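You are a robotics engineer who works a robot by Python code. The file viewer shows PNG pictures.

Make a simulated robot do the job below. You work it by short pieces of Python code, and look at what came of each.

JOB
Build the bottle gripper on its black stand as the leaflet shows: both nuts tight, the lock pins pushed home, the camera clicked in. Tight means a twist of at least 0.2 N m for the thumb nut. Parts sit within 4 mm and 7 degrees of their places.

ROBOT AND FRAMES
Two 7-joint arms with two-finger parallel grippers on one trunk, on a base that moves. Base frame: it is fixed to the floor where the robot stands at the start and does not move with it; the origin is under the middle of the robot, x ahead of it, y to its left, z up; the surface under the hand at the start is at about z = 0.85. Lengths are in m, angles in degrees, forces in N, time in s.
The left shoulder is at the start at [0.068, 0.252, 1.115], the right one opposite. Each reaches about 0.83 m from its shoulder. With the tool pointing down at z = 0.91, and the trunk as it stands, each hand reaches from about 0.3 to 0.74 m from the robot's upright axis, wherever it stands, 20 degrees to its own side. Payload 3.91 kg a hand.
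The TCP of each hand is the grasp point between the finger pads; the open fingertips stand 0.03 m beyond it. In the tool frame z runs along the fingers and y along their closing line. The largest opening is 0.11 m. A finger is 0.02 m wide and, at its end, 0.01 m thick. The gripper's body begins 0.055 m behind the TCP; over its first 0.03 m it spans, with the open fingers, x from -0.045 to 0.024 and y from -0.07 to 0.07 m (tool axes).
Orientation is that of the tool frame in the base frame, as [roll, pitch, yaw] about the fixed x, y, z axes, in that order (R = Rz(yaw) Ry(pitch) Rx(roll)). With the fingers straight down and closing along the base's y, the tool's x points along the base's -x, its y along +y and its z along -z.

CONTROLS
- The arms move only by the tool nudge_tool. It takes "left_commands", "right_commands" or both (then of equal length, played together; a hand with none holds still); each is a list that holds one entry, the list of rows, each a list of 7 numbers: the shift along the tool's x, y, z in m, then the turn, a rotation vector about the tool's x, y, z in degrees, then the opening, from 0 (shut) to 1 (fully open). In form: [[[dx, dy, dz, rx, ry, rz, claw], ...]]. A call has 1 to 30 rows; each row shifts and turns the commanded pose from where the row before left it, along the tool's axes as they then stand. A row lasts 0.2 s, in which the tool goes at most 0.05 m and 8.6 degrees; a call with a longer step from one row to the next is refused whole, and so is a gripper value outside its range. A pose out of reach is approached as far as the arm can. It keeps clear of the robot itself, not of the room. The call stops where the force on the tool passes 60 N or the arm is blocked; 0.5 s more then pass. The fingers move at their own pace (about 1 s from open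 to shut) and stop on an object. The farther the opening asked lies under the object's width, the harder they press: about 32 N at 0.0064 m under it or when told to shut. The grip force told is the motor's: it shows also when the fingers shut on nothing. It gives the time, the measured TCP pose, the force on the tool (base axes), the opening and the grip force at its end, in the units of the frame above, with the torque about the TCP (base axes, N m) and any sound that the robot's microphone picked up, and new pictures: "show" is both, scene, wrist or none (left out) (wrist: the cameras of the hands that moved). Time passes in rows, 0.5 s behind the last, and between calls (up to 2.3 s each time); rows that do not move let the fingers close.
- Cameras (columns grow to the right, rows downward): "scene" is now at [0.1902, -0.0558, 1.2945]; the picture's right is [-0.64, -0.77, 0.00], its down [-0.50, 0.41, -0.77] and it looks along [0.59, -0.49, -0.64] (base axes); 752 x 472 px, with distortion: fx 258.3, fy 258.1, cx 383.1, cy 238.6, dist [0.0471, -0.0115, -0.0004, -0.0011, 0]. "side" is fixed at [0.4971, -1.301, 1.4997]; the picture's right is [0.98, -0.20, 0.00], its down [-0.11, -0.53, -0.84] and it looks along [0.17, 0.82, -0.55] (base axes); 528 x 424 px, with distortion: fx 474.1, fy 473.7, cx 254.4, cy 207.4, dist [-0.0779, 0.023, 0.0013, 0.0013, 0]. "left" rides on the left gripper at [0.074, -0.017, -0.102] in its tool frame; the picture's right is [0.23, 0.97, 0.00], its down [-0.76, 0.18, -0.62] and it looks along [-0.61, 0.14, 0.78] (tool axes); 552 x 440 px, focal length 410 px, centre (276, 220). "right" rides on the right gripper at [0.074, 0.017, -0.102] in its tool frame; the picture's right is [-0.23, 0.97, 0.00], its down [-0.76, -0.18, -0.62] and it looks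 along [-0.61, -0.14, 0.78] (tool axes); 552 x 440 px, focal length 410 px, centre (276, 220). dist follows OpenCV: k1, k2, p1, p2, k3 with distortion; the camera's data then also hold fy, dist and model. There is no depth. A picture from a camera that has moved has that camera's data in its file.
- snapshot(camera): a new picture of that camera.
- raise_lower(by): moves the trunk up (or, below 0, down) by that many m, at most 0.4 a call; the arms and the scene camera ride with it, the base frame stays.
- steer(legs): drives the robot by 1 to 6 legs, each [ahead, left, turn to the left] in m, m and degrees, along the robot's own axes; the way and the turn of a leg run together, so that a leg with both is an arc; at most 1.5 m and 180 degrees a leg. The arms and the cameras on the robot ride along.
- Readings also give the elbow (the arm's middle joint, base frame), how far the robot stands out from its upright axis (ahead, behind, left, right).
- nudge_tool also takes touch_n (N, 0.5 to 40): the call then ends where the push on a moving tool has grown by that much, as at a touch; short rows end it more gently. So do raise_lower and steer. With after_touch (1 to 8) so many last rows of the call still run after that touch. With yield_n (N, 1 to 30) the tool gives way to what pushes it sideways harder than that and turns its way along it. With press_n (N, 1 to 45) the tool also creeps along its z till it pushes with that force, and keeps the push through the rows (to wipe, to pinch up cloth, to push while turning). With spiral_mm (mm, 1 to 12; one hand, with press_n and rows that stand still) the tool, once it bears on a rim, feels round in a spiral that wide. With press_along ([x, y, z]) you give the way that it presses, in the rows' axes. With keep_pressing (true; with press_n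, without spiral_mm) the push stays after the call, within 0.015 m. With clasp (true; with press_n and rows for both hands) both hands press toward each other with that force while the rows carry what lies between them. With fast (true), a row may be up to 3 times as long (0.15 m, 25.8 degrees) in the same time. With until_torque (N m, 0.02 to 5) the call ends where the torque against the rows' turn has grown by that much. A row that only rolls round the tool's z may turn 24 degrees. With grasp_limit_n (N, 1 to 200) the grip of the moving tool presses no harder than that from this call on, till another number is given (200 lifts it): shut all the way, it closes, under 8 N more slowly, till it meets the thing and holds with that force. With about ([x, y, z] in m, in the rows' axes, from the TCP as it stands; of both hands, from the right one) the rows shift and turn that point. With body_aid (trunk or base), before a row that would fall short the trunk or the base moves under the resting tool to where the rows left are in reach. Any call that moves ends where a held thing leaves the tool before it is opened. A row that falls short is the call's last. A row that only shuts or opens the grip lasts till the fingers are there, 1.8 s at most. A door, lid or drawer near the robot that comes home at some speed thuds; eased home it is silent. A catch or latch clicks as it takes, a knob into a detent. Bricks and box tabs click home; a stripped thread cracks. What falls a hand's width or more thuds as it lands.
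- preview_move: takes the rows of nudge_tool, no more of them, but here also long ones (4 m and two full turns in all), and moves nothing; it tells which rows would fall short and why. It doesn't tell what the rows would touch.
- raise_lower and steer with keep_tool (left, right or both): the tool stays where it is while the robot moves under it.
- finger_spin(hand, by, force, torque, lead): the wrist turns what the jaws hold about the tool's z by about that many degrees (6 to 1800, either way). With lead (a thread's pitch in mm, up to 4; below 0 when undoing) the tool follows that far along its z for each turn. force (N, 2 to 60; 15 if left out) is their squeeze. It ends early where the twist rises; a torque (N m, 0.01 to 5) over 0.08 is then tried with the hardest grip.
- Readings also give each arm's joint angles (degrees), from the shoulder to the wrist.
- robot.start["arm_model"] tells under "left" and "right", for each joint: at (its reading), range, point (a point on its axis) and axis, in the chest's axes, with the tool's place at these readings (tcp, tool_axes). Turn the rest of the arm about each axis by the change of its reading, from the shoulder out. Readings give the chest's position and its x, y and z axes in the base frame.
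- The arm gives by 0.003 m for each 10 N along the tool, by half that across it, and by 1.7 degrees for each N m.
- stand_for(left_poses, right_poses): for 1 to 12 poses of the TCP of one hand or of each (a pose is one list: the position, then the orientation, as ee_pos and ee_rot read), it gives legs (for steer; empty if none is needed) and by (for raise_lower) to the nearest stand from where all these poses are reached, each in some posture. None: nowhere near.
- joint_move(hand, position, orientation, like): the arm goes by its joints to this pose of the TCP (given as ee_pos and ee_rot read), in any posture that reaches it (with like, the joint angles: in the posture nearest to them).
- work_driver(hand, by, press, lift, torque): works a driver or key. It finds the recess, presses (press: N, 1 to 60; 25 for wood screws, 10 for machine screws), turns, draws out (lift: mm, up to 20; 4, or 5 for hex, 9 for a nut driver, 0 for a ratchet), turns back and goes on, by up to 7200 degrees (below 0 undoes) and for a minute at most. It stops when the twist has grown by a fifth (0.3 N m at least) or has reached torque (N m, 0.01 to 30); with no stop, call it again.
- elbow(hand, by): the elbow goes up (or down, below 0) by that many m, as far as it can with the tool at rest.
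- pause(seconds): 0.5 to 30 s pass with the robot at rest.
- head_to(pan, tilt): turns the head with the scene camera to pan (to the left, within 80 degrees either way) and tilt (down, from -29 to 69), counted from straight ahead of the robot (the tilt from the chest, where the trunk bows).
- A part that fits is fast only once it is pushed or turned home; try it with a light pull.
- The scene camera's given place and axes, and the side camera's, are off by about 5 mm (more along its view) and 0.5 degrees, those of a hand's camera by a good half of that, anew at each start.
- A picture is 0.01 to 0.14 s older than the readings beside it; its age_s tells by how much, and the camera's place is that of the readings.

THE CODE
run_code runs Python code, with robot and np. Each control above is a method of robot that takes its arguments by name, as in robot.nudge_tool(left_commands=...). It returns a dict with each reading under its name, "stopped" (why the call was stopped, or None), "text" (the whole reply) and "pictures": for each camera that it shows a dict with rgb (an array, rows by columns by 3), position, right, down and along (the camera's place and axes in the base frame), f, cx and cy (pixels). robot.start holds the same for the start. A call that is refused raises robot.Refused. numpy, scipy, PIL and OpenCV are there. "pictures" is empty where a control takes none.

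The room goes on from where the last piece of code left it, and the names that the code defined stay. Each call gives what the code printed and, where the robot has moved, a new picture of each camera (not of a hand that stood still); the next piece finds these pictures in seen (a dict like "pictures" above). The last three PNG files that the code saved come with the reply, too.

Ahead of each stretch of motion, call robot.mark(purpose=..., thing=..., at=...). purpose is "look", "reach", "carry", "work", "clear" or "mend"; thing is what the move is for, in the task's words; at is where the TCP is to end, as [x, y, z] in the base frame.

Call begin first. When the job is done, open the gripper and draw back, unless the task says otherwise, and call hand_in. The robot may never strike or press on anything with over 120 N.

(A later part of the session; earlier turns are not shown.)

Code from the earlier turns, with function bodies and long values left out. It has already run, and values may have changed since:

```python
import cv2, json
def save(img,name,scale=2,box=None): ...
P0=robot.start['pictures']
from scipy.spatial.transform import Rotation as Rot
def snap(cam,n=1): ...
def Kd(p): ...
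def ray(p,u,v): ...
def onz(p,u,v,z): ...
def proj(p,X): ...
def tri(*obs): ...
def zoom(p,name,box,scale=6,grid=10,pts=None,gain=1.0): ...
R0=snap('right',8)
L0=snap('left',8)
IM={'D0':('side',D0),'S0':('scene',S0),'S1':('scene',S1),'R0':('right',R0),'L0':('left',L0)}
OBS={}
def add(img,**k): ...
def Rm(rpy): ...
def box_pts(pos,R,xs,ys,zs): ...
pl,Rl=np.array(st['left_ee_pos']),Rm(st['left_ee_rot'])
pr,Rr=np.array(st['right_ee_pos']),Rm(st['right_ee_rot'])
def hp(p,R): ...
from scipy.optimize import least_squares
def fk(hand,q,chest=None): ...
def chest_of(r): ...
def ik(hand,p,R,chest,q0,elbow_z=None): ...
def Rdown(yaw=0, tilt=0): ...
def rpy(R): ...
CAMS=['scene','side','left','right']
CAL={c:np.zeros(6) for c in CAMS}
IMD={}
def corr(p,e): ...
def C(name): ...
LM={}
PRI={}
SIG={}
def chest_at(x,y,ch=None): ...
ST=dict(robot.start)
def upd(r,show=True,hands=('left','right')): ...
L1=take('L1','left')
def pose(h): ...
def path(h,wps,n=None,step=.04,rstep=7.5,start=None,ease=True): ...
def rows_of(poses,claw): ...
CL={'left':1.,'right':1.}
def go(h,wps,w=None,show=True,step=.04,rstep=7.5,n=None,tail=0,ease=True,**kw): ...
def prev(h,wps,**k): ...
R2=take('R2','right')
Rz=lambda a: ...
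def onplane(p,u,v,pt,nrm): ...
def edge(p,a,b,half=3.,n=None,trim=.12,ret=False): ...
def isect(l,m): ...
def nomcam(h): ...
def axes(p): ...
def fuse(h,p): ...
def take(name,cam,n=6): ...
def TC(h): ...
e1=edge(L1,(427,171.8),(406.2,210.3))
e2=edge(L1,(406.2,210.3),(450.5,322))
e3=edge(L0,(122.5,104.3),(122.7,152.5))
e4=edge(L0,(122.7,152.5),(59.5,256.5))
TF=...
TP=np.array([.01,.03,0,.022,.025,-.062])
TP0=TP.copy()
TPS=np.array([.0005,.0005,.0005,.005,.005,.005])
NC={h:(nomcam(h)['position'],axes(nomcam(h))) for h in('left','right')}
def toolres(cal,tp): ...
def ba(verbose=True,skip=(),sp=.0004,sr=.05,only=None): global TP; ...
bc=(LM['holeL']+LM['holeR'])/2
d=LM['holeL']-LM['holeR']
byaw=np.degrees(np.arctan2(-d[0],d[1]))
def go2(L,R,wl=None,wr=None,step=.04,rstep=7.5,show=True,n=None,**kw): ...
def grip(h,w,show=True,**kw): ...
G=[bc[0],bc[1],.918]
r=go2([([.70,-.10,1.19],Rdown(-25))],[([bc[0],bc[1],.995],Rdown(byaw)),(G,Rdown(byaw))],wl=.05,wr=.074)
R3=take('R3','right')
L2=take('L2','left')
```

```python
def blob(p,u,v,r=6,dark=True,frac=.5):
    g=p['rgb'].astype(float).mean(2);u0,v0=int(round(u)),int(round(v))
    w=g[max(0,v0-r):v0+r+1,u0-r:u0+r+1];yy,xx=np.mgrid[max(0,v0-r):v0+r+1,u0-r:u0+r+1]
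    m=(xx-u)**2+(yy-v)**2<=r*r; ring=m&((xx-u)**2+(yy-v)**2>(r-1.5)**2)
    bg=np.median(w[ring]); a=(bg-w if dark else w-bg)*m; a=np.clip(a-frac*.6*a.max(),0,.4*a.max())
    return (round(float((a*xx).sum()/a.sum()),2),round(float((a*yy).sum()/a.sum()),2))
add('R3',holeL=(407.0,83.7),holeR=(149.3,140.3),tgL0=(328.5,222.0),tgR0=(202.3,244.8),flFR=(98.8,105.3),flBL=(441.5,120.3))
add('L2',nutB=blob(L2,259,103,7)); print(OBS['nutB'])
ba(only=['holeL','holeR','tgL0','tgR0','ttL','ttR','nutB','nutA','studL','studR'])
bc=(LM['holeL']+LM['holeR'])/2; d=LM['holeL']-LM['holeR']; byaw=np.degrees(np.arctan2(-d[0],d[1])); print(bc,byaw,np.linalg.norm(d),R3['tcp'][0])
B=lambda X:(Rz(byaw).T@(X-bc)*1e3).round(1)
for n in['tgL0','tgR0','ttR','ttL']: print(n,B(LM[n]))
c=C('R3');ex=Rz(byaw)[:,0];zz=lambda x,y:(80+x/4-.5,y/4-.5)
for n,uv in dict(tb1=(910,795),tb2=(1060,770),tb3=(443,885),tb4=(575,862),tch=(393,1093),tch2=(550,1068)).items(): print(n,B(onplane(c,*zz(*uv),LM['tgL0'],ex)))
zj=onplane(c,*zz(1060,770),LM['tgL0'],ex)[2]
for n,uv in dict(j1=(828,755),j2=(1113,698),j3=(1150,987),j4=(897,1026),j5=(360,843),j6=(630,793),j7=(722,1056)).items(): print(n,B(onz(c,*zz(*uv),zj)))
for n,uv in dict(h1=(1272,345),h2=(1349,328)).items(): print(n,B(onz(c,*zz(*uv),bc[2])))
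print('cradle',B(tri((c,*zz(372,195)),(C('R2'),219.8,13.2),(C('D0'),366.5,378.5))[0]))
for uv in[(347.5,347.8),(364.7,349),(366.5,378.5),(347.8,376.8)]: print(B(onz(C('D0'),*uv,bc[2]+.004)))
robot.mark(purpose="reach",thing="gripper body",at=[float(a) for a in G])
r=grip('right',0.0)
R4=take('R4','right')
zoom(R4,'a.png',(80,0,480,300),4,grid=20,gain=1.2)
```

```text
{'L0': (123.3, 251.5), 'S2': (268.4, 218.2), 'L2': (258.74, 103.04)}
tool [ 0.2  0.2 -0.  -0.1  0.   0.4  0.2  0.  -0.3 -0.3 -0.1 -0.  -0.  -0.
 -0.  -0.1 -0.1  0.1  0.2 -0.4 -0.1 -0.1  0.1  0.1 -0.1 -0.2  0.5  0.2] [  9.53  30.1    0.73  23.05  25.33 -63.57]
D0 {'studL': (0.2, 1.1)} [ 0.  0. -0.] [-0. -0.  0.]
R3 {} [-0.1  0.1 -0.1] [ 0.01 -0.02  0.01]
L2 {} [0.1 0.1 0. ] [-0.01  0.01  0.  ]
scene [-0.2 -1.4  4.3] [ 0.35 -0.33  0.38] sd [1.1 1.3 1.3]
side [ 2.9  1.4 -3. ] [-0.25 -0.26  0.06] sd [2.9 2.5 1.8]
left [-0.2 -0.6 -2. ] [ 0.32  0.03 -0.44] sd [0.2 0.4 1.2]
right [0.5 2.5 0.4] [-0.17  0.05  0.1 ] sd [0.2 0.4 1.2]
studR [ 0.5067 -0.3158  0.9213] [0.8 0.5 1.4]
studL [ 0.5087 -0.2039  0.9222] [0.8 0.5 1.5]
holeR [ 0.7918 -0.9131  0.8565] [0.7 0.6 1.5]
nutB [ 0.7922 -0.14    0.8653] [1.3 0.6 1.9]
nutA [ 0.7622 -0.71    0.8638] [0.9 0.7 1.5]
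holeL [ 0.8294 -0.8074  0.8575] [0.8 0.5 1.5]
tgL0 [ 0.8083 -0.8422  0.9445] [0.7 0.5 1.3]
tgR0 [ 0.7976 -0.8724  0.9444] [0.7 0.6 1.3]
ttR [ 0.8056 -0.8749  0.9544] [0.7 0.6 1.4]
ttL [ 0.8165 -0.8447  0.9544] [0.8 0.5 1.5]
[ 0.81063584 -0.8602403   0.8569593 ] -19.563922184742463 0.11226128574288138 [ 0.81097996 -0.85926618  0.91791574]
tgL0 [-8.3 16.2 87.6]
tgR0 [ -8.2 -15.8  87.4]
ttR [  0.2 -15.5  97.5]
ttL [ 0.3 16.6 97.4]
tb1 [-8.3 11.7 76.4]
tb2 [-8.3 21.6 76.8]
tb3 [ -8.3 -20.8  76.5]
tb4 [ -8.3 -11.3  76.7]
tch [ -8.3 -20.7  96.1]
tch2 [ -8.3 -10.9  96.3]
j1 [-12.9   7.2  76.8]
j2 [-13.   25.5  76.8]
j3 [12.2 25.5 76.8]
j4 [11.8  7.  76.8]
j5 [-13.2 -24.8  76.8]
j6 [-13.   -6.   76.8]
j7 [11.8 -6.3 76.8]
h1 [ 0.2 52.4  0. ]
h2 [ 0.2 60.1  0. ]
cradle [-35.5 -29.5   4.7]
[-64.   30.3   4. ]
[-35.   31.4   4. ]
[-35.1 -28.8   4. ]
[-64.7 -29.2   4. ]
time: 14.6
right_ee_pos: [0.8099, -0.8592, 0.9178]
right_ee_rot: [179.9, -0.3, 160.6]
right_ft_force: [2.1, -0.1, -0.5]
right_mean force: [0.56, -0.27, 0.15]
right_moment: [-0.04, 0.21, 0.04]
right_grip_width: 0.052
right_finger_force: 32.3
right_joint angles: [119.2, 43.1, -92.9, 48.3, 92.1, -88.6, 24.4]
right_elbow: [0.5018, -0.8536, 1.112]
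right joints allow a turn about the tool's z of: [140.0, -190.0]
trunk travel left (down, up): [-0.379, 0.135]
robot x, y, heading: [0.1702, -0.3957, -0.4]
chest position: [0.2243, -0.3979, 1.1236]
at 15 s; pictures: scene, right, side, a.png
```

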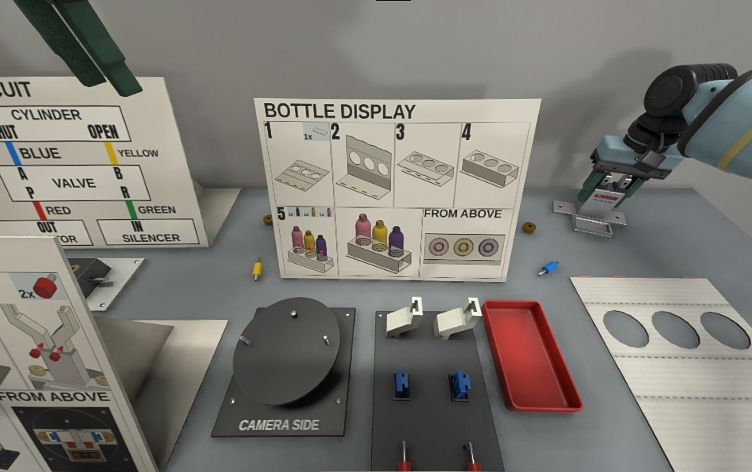

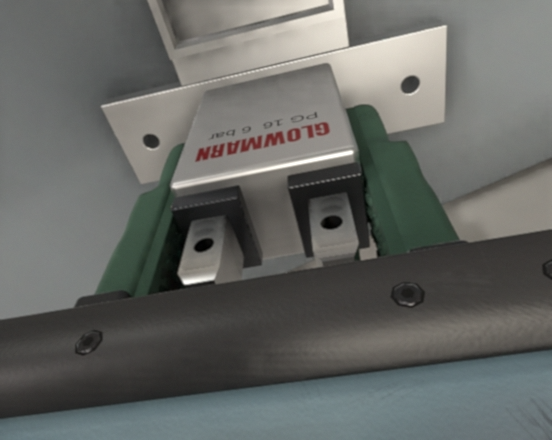

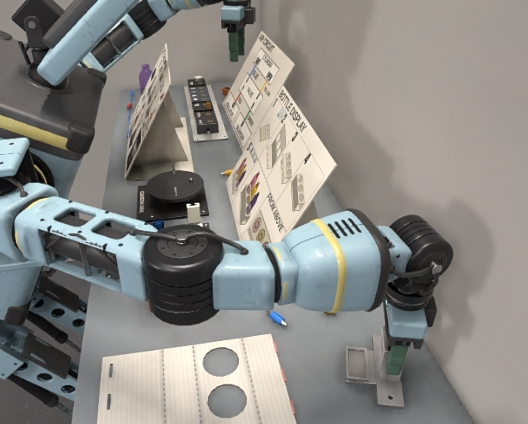

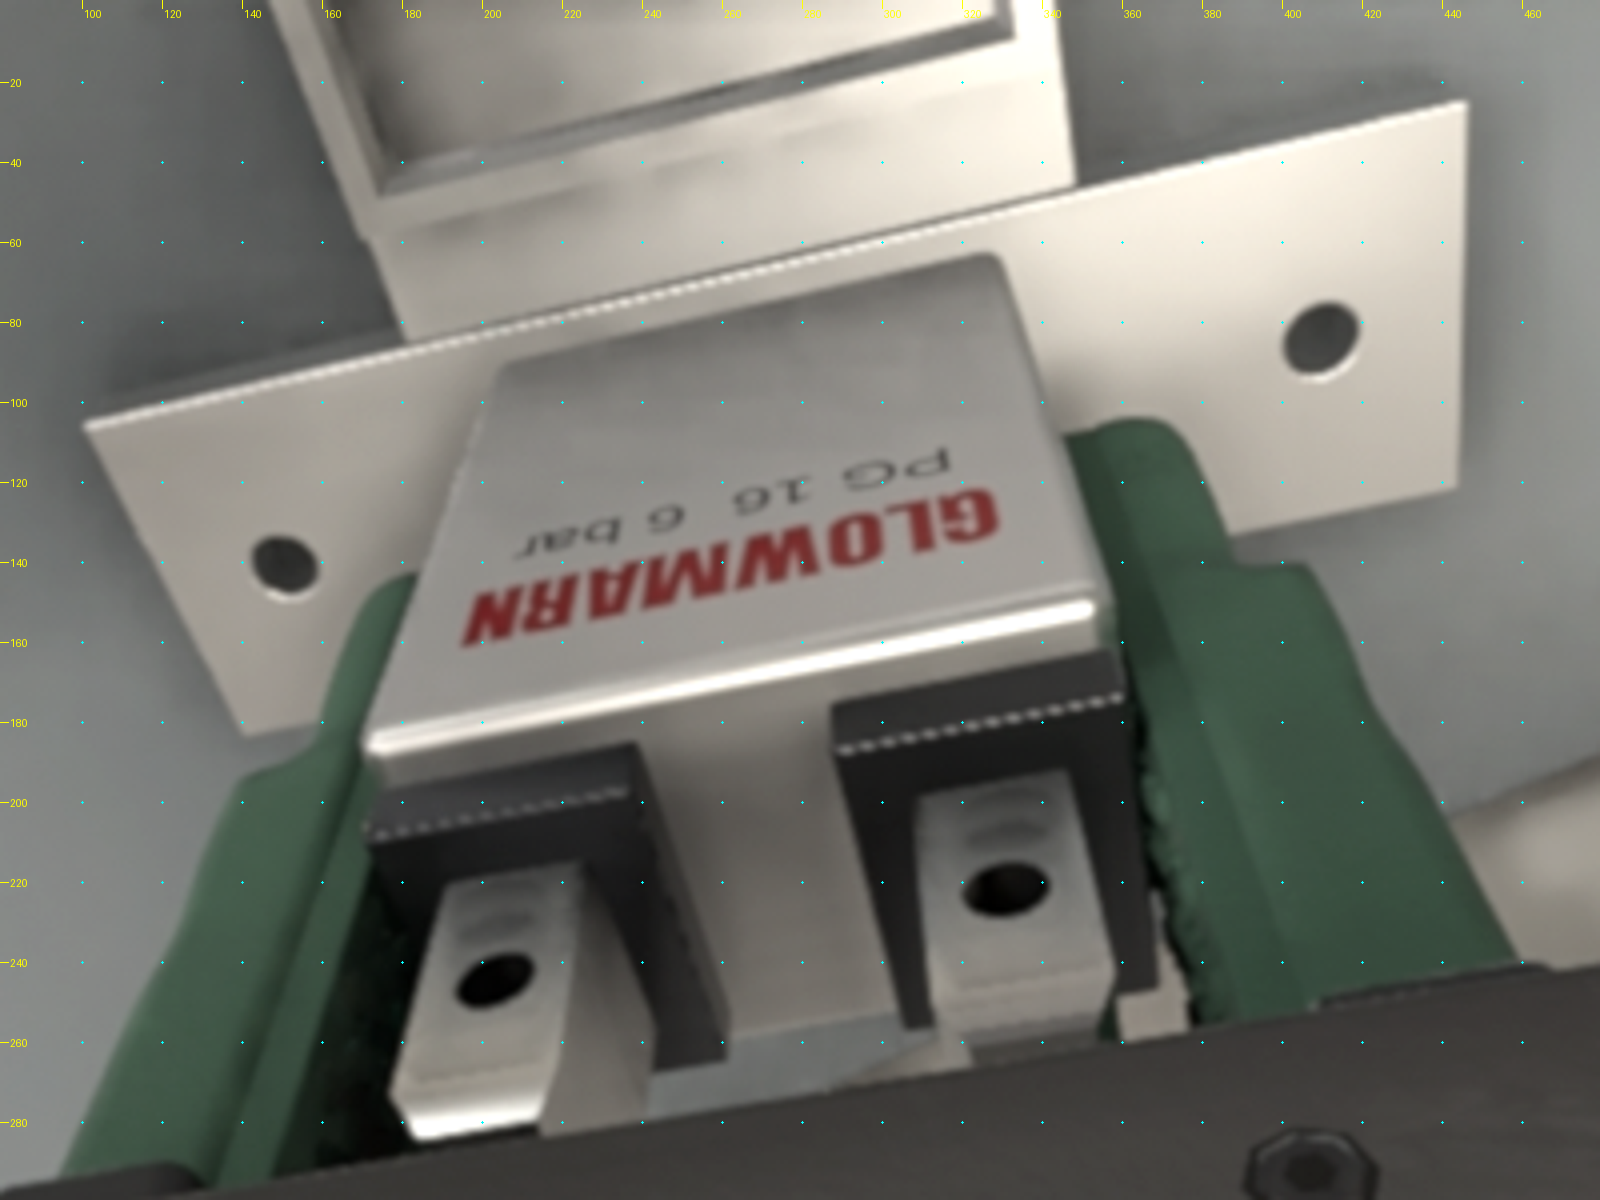

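```python
SY=-1.0
sc=(LM['studL']+LM['studR'])/2
wps=[([.80,-.855,.97],Rdown(byaw)),([.66,-.77,1.035],Rdown(-12)),([.54,-.58,1.04],Rdown(-4)),([sc[0],-.305,1.02],Rdown(SY))]
prev('right',wps)
robot.mark(purpose="carry",thing="gripper body",at=[float(sc[0]),float(sc[1]),.97])
r=go('right',wps)
R5=take('R5','right')
zoom(R5,'a.png',(80,0,552,300),4,grid=20,gain=1.2,pts=proj(C('R5'),[LM[k] for k in('studL','studR','dowel','sC','sD','sA','tC','f1h')]))
```

```text
20 every row is in reach
time: 19.1
right_ee_pos: [0.5092, -0.3026, 1.0166]
right_ee_rot: [-179.7, -0.1, 178.4]
right_ft_force: [0.4, 0.4, -3.2]
right_moment: [0.0, -0.04, 0.02]
right_grip_width: 0.052
right_finger_force: 32.2
right_joint angles: [136.6, -2.3, -89.2, 102.4, 107.6, -86.5, 105.4]
right_elbow: [0.5566, -0.6057, 1.2187]
right joints allow a turn about the tool's z of: [70.0, -280.0]
trunk travel left (down, up): [-0.379, 0.135]
robot x, y, heading: [0.1702, -0.3957, -0.4]
chest position: [0.2244, -0.3955, 1.1249]
at 19 s; pictures: scene, right, side, a.png
```

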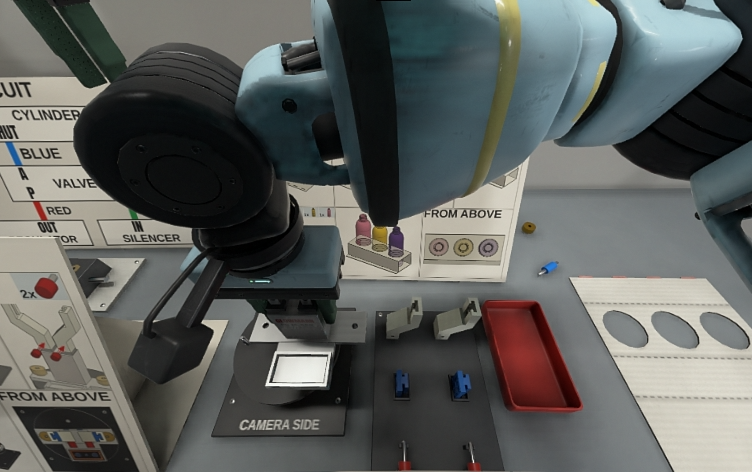

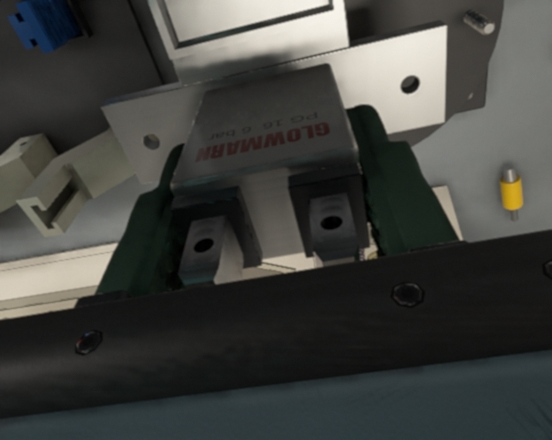

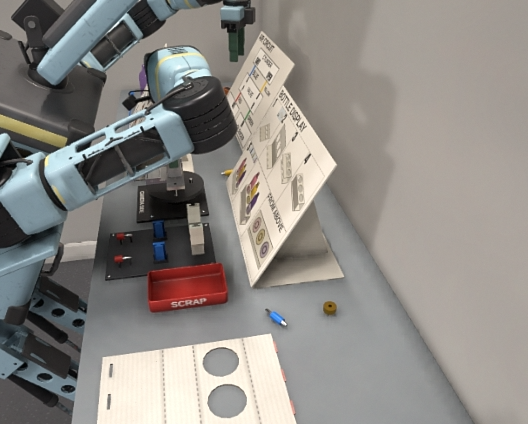

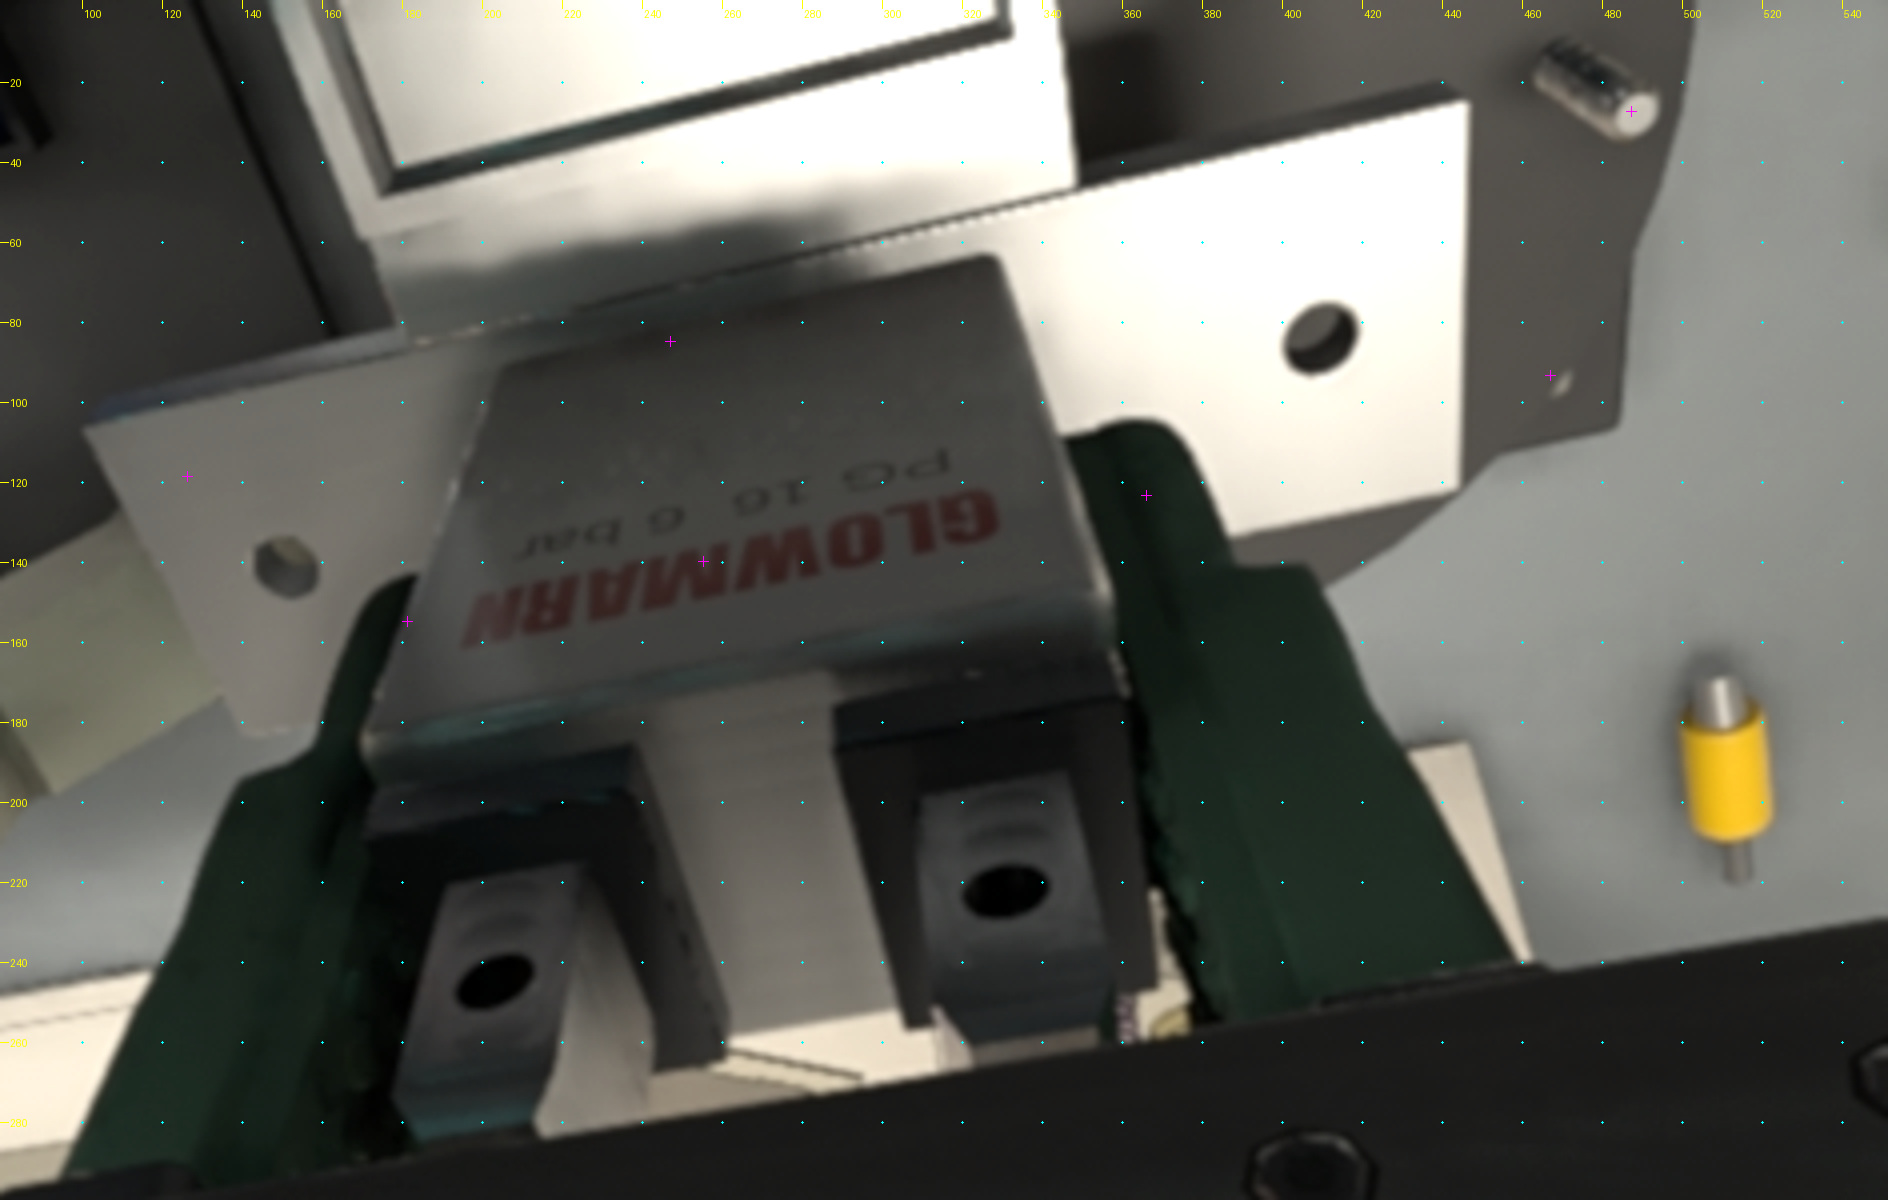

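```python
add('R5',studL=(488.2,28.0))
ba(only=['studL','studR','dowel','sA','sB','tA','tB','tC','sD'])
def pnp(cam,model,uvs,p0,R0_,w=None):
    model=np.array(model,float);uvs=np.array(uvs,float)
    def f(x):
        R=Rot.from_rotvec(x[3:]).as_matrix()@R0_
        e=(proj(cam,model@R.T+x[:3])-uvs).ravel()
        if w is not None: e=np.r_[e,(x-np.r_[p0,0,0,0])*w]
        return e
    s=least_squares(f,np.r_[p0,0,0,0],x_scale=1e-3); print('res',f(s.x).round(1))
    return s.x[:3],Rot.from_rotvec(s.x[3:]).as_matrix()@R0_
D=np.diag([-1.,1,-1])
BM=np.array([[0,56,0],[0,-56,0],[-8.3,16,87.4],[-8.3,-16,87.4],[-20,-70,0],[-20,70,0],[20,70,0]])*1e-3
bt,bR=pnp(TC('right'),BM,[(409.5,84.3),(151.0,141.3),(331.3,222.3),(203.3,245.0),(100,106.5),(446.8,24.5),(444.8,121.5)],np.array([0,0,.061]),D)
print(bt,Rot.from_matrix(bR@D).as_rotvec(degrees=True))
def best(name):
    h=IM[name][0];c=C(name);n=TC(h);R=axes(c)@axes(n).T; return c['position']-R@n['position'],R
print(best('R5')[0],rpy(best('R5')[1]),R5['fused'])
# stud foot -> disk height
o,w=ray(C('R5'),469,16);k=((LM['studL']-o)[:2]@w[:2])/(w[:2]@w[:2]);print('stud foot',o+k*w)
def go(h,wps,w=None,show=True,step=.04,rstep=7.5,n=None,tail=0,ease=True,start=None,**kw):
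    if w is not None: CL[h]=min(1,w/.11)
    if isinstance(start,str): start=best(start)
    rows=rows_of(path(h,wps,n=n,step=step,rstep=rstep,ease=ease,start=start),CL[h])+[[0,0,0,0,0,0,CL[h]]]*tail
    return upd(robot.nudge_tool(**{h+'_commands':[rows]},**kw),show,(h,))
def tool_for(pw,Rw,pt,Rt):
    R=Rw@Rt.T; return np.array(pw)-R@pt,R
sc=(LM['studL']+LM['studR'])/2
T=tool_for([sc[0],sc[1],sc[2]+.006+.003],Rz(SY),bt,bR); print(T[0],rpy(T[1]))
r=go('right',[(T[0]+[0,-.006,.012],T[1]),T],start='R5',step=.02)
R6=take('R6','right');S3=take('S3','scene');D1=take('D1','side')
t,R=best('R6');print(t,rpy(R))
hw=[t+R@(bt+bR@m) for m in BM[:2]];print(hw,LM['studL'],LM['studR'])
zoom(R6,'a.png',(80,0,480,200),4,grid=20,gain=1.2,pts=proj(C('R6'),[LM[k] for k in('studL','studR')]))
zoom(S3,'b.png',(205,290,365,420),9,pts=proj(C('S3'),hw+[LM['studL'],LM['studR']]))
zoom(D1,'c.png',(140,150,220,220),14,pts=proj(C('D1'),hw[1:]+[LM['studR']]))
```

```text
tool [ 0.2  0.2 -0.  -0.1  0.   0.4  0.3  0.  -0.3 -0.3 -0.1 -0.  -0.  -0.
 -0.  -0.1 -0.1  0.1  0.2 -0.4 -0.  -0.2  0.   0.1 -0.1 -0.2  0.4  0.2] [  9.53  30.1    0.72  23.07  25.32 -63.53]
D0 {'studL': (0.2, 1.0)} [ 0.  0. -0.] [-0. -0.  0.]
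L2 {} [0.1 0.1 0. ] [-0.01  0.01  0.  ]
R5 {} [-0.1 -0.1  0. ] [ 0.01 -0.   -0.  ]
scene [-0.2 -1.6  4.3] [ 0.35 -0.33  0.39] sd [1.1 1.2 1.2]
side [ 2.9  1.5 -3. ] [-0.24 -0.26  0.06] sd [2.9 2.5 1.8]
left [-0.2 -0.7 -1.9] [ 0.3   0.03 -0.44] sd [0.2 0.4 1.2]
right [0.4 2.5 0.4] [-0.18  0.06  0.1 ] sd [0.2 0.4 1.2]
tA [ 0.3532 -0.3856  0.8541] [0.7 0.5 1.6]
tB [ 0.3507 -0.5296  0.8539] [0.7 0.7 1.5]
tC [ 0.5677 -0.3891  0.8546] [0.8 0.5 1.4]
sB [ 0.444  -0.3309  0.8567] [0.8 0.5 1.5]
sD [ 0.5689 -0.3327  0.8561] [1.  0.6 1.7]
studR [ 0.5069 -0.3157  0.9214] [0.7 0.5 1.4]
studL [ 0.5088 -0.2038  0.9225] [0.7 0.4 1.4]
dowel [ 0.5478 -0.2606  0.9102] [0.8 0.5 1.4]
sA [ 0.4467 -0.1869  0.8574] [0.8 0.6 1.5]
res [ 0.2  0.2  0.1  0.2 -0.2 -0.   0.2  0.1  0.1 -0.2 -0.  -0.7 -0.3  0.6]
[-1.95034809e-04 -9.93337792e-06  6.01252420e-02] [ 0.00607664 -0.35923526  0.04422302]
[ 0.50948273 -0.30220455  1.0164797 ] [-179.72, -0.07, 178.48] (array([ 0.5092, -0.3026,  1.0166]), array([ 0.50998848, -0.30164888,  1.01650113]))
stud foot [ 0.50899134 -0.20390662  0.89932018]
[ 0.508031   -0.25974392  0.99107588] [179.99, -0.36, 179.04]
time: 20.3
right_ee_pos: [0.5092, -0.2597, 0.9898]
right_ee_rot: [-179.9, 0.0, 179.5]
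right_ft_force: [-0.1, -0.1, -2.2]
right_moment: [-0.11, -0.05, 0.04]
right_grip_width: 0.052
right_finger_force: 32.1
right_joint angles: [134.0, -9.7, -91.2, 94.8, 104.8, -85.1, 103.9]
right_elbow: [0.5515, -0.5649, 1.1972]
right joints allow a turn about the tool's z of: [50.0, -270.0]
trunk travel left (down, up): [-0.379, 0.135]
robot x, y, heading: [0.1702, -0.3957, -0.4]
chest position: [0.2244, -0.3956, 1.1249]
[ 0.50967416 -0.25936073  0.99060723] [-179.91, -0.01, 179.56]
[array([ 0.51032974, -0.20346708,  0.93038967]), array([ 0.50938713, -0.31546296,  0.93057442])] [ 0.50883766 -0.20376897  0.92246717] [ 0.5068604  -0.31571961  0.92143402]
at 20 s; pictures: scene, right, side, a.png, b.png, c.png
```

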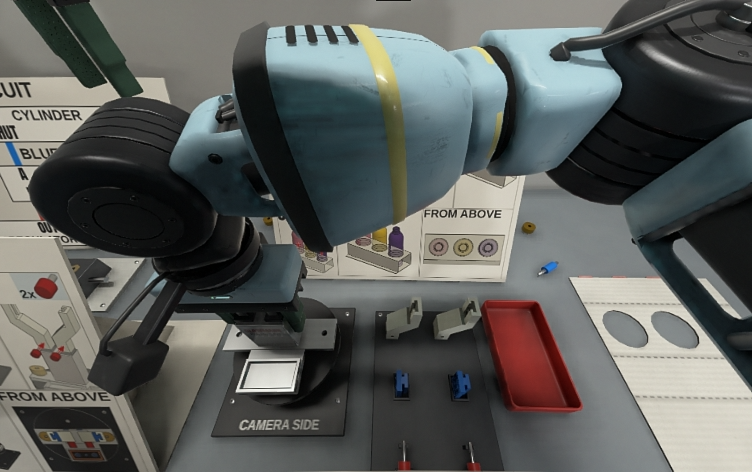

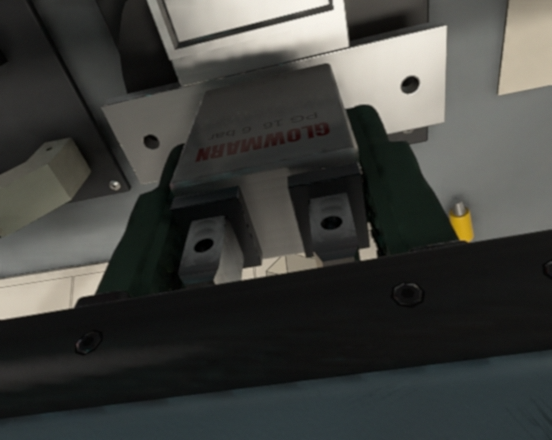

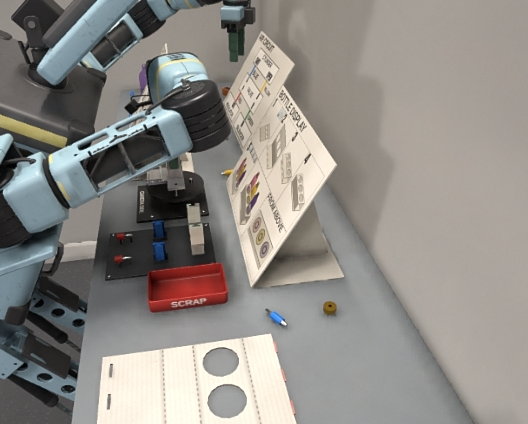

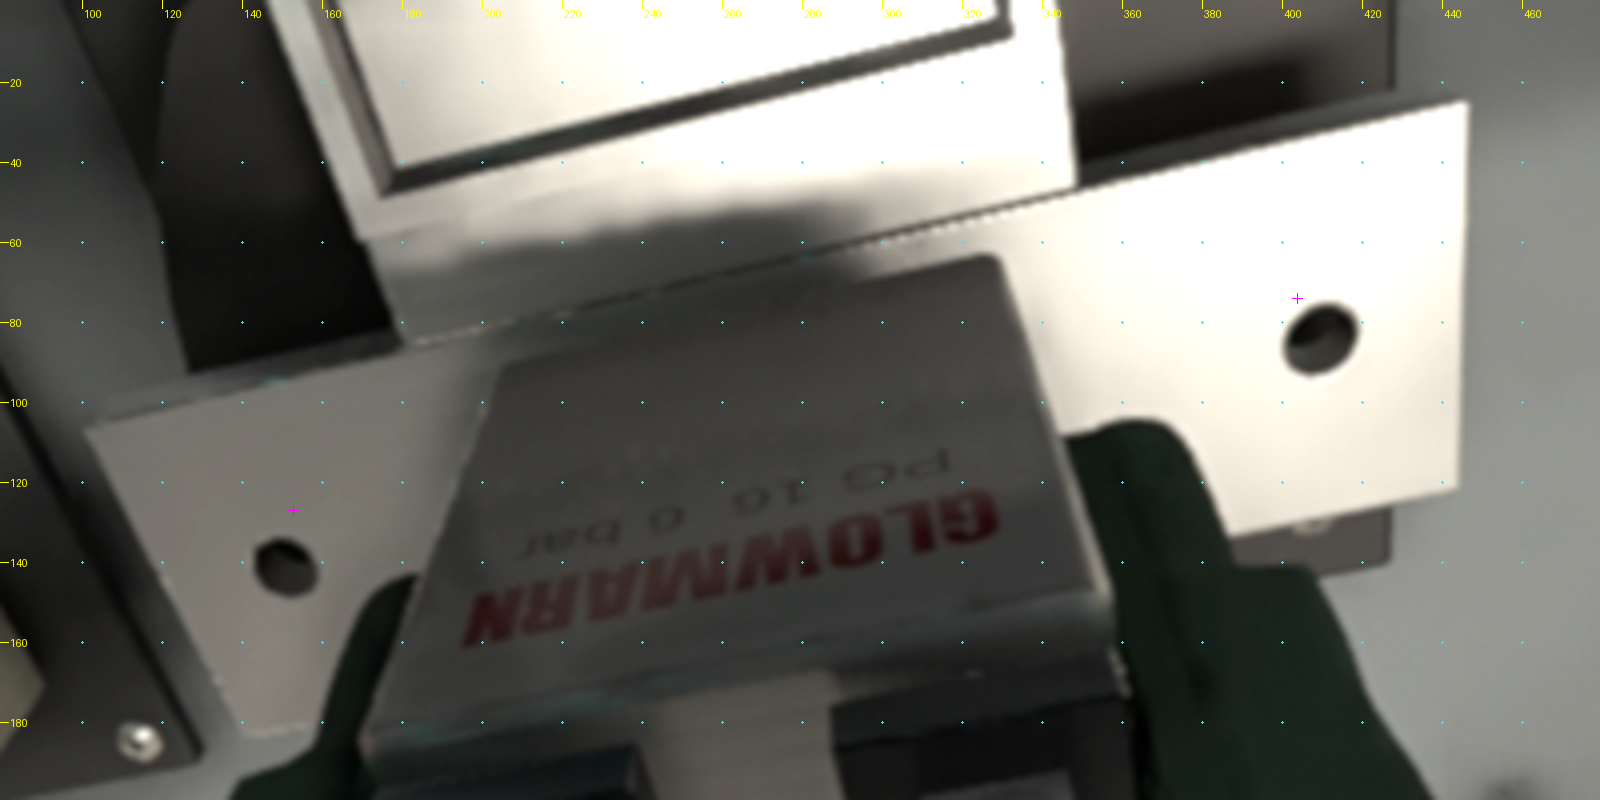

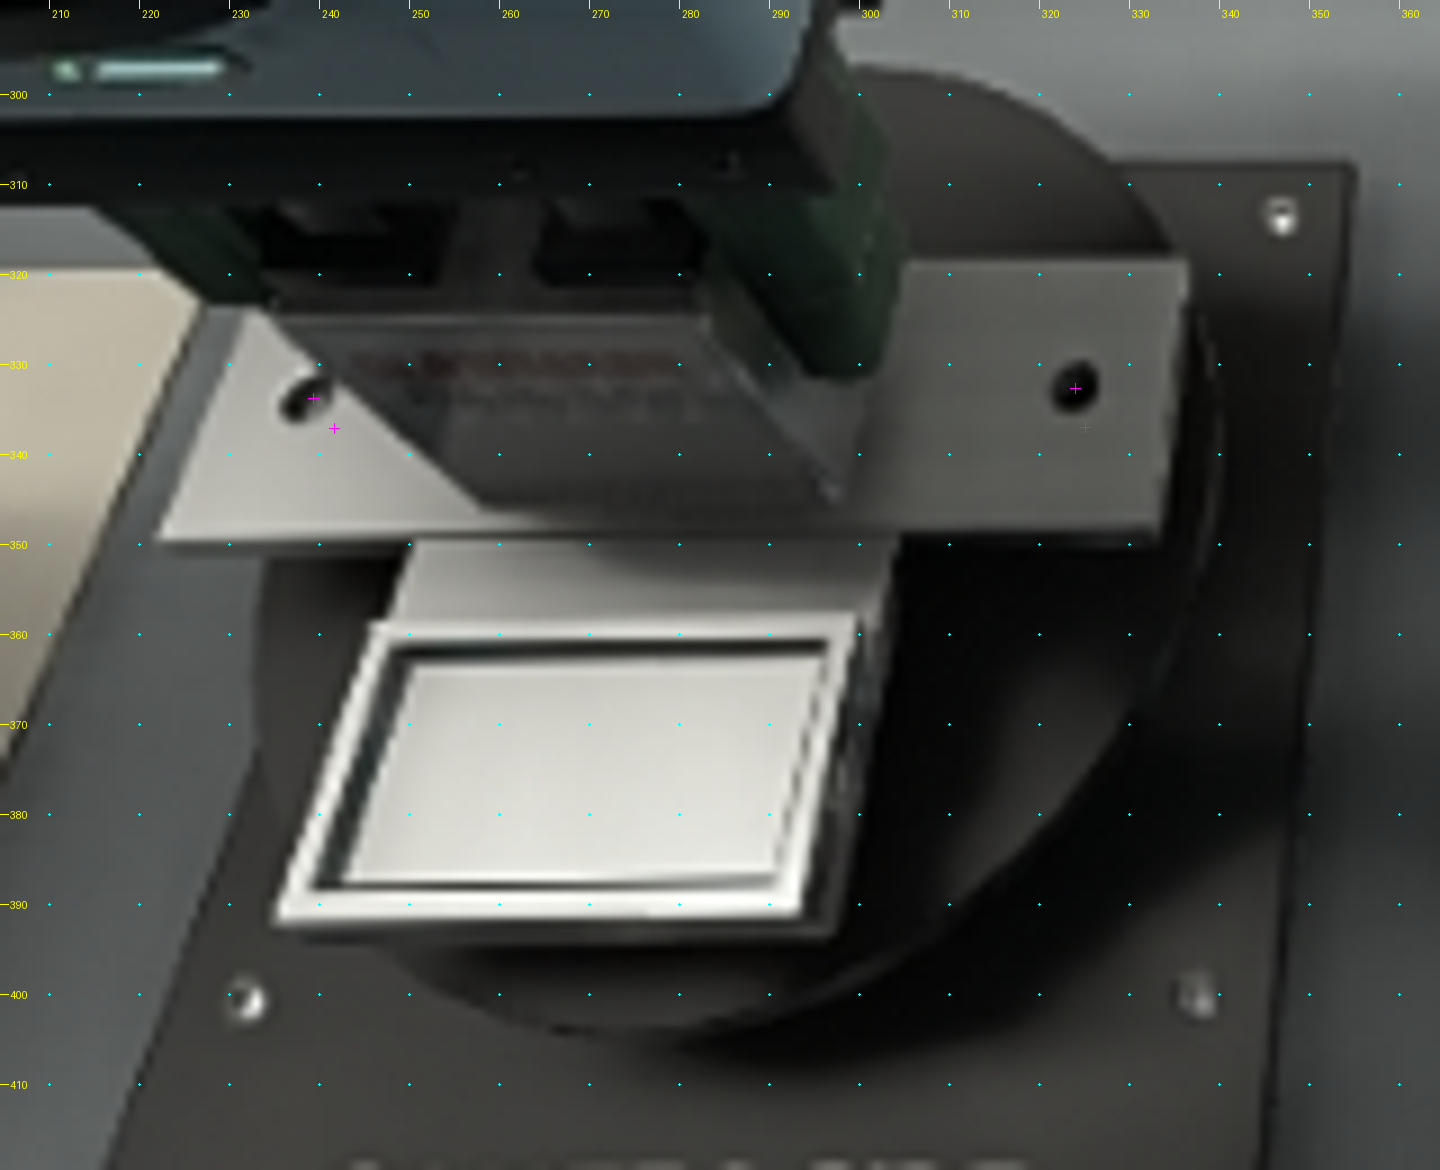

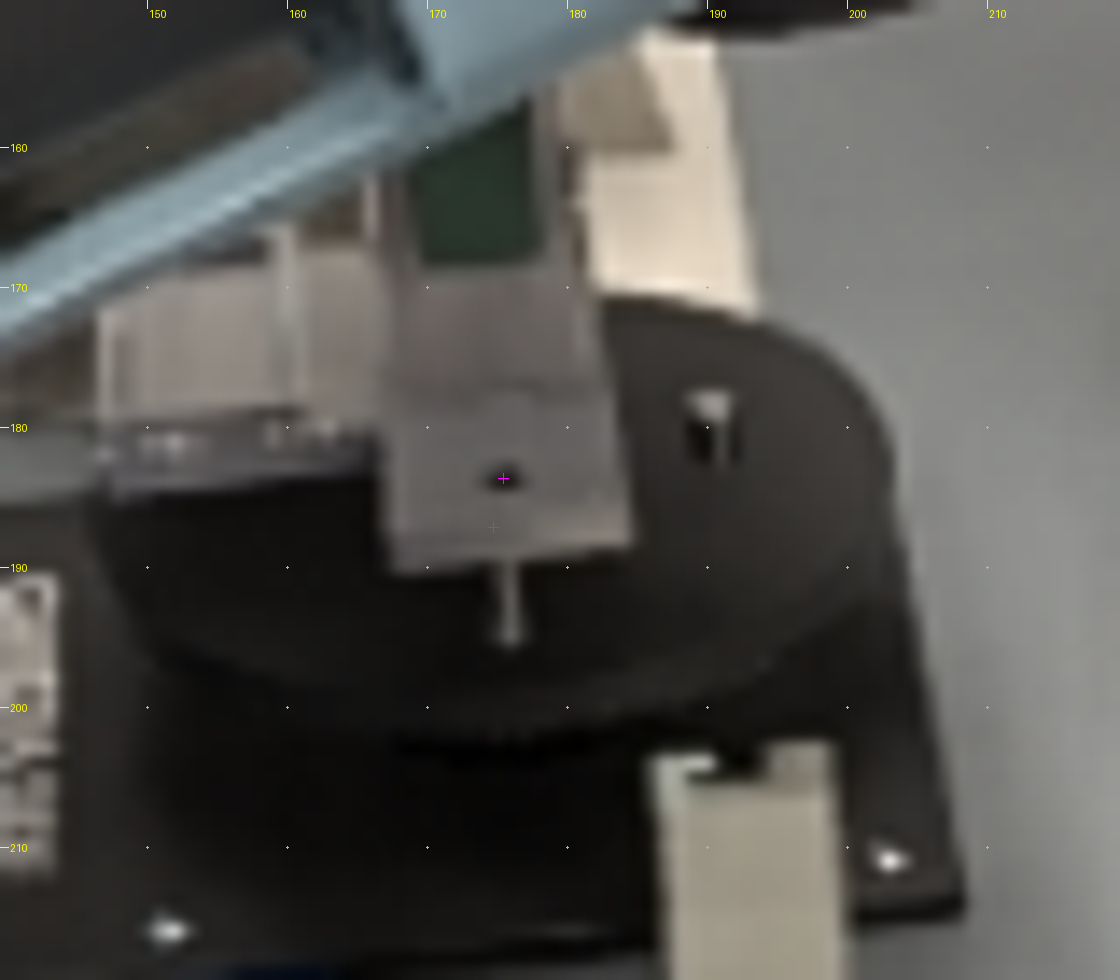

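```python
add('R6',tC=(114.8,185.0)); ba(only=['studL','studR','tC'])
sc=(LM['studL']+LM['studR'])/2
T=tool_for([sc[0],sc[1],.930],Rz(SY),bt,bR)
s0=best('R6'); print(s0[0],T[0])
poses=[s0,T,T]+[(T[0]-[0,0,z],T[1]) for z in(.002,.004,.007,.010,.014,.018,.021,.023,.025,.027)]
r=upd(robot.nudge_tool(right_commands=[rows_of(poses,0.)],touch_n=8),hands=('right',))
R7=take('R7','right');t,R=best('R7');print(t,rpy(R))
zoom(R7,'a.png',(80,0,480,200),4,grid=20,gain=1.2,pts=proj(C('R7'),[LM[k] for k in('studL','studR')]))
```

```text
tool [ 0.2  0.2 -0.  -0.1  0.1  0.4  0.3  0.  -0.3 -0.3 -0.1 -0.  -0.  -0.1
 -0.  -0.  -0.1  0.1  0.2 -0.4 -0.  -0.2  0.   0.1 -0.1 -0.2  0.4  0.2] [  9.53  30.1    0.74  23.05  25.34 -63.53]
D0 {'studL': (0.2, 1.0)} [ 0.  0. -0.] [-0. -0.  0.]
R5 {} [-0.1 -0.1  0. ] [ 0. -0. -0.]
R6 {} [-0.1 -0.1 -0. ] [ 0.   -0.01  0.  ]
scene [-0.2 -1.6  4.3] [ 0.36 -0.34  0.4 ] sd [1.1 1.2 1.3]
side [ 2.7  1.6 -3. ] [-0.24 -0.25  0.06] sd [2.9 2.5 1.8]
left [-0.2 -0.7 -2. ] [ 0.29  0.04 -0.44] sd [0.2 0.4 1.2]
right [0.5 2.5 0.4] [-0.18  0.05  0.11] sd [0.2 0.4 1.2]
tC [ 0.5678 -0.3891  0.8545] [0.7 0.5 1.3]
studR [ 0.5069 -0.3157  0.9214] [0.7 0.5 1.3]
studL [ 0.5089 -0.2037  0.9225] [0.7 0.4 1.4]
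[ 0.50956995 -0.2594489   0.99059583] [ 0.50810007 -0.2596932   0.99012528]
time: 23.5
right_ee_pos: [0.5077, -0.2589, 0.9673]
right_ee_rot: [180.0, -0.4, 179.1]
right_ft_force: [0.3, 0.4, -2.4]
right_moment: [-0.1, -0.11, 0.05]
right_grip_width: 0.052
right_finger_force: 32.4
right_joint angles: [132.5, -9.8, -94.0, 95.8, 103.4, -82.4, 104.9]
right_elbow: [0.555, -0.5596, 1.187]
right joints allow a turn about the tool's z of: [60.0, -270.0]
trunk travel left (down, up): [-0.379, 0.135]
robot x, y, heading: [0.1702, -0.3957, -0.4]
chest position: [0.2243, -0.3956, 1.125]
stopped in row 12 (right hand): the force on the tool changed by as much as was asked; the commanded pose now lies on the row's line, as far along as the tool got
[ 0.50811711 -0.2590024   0.96742178] [-179.95, -0.45, 179.12]
at 24 s; pictures: scene, right, side, a.png
```

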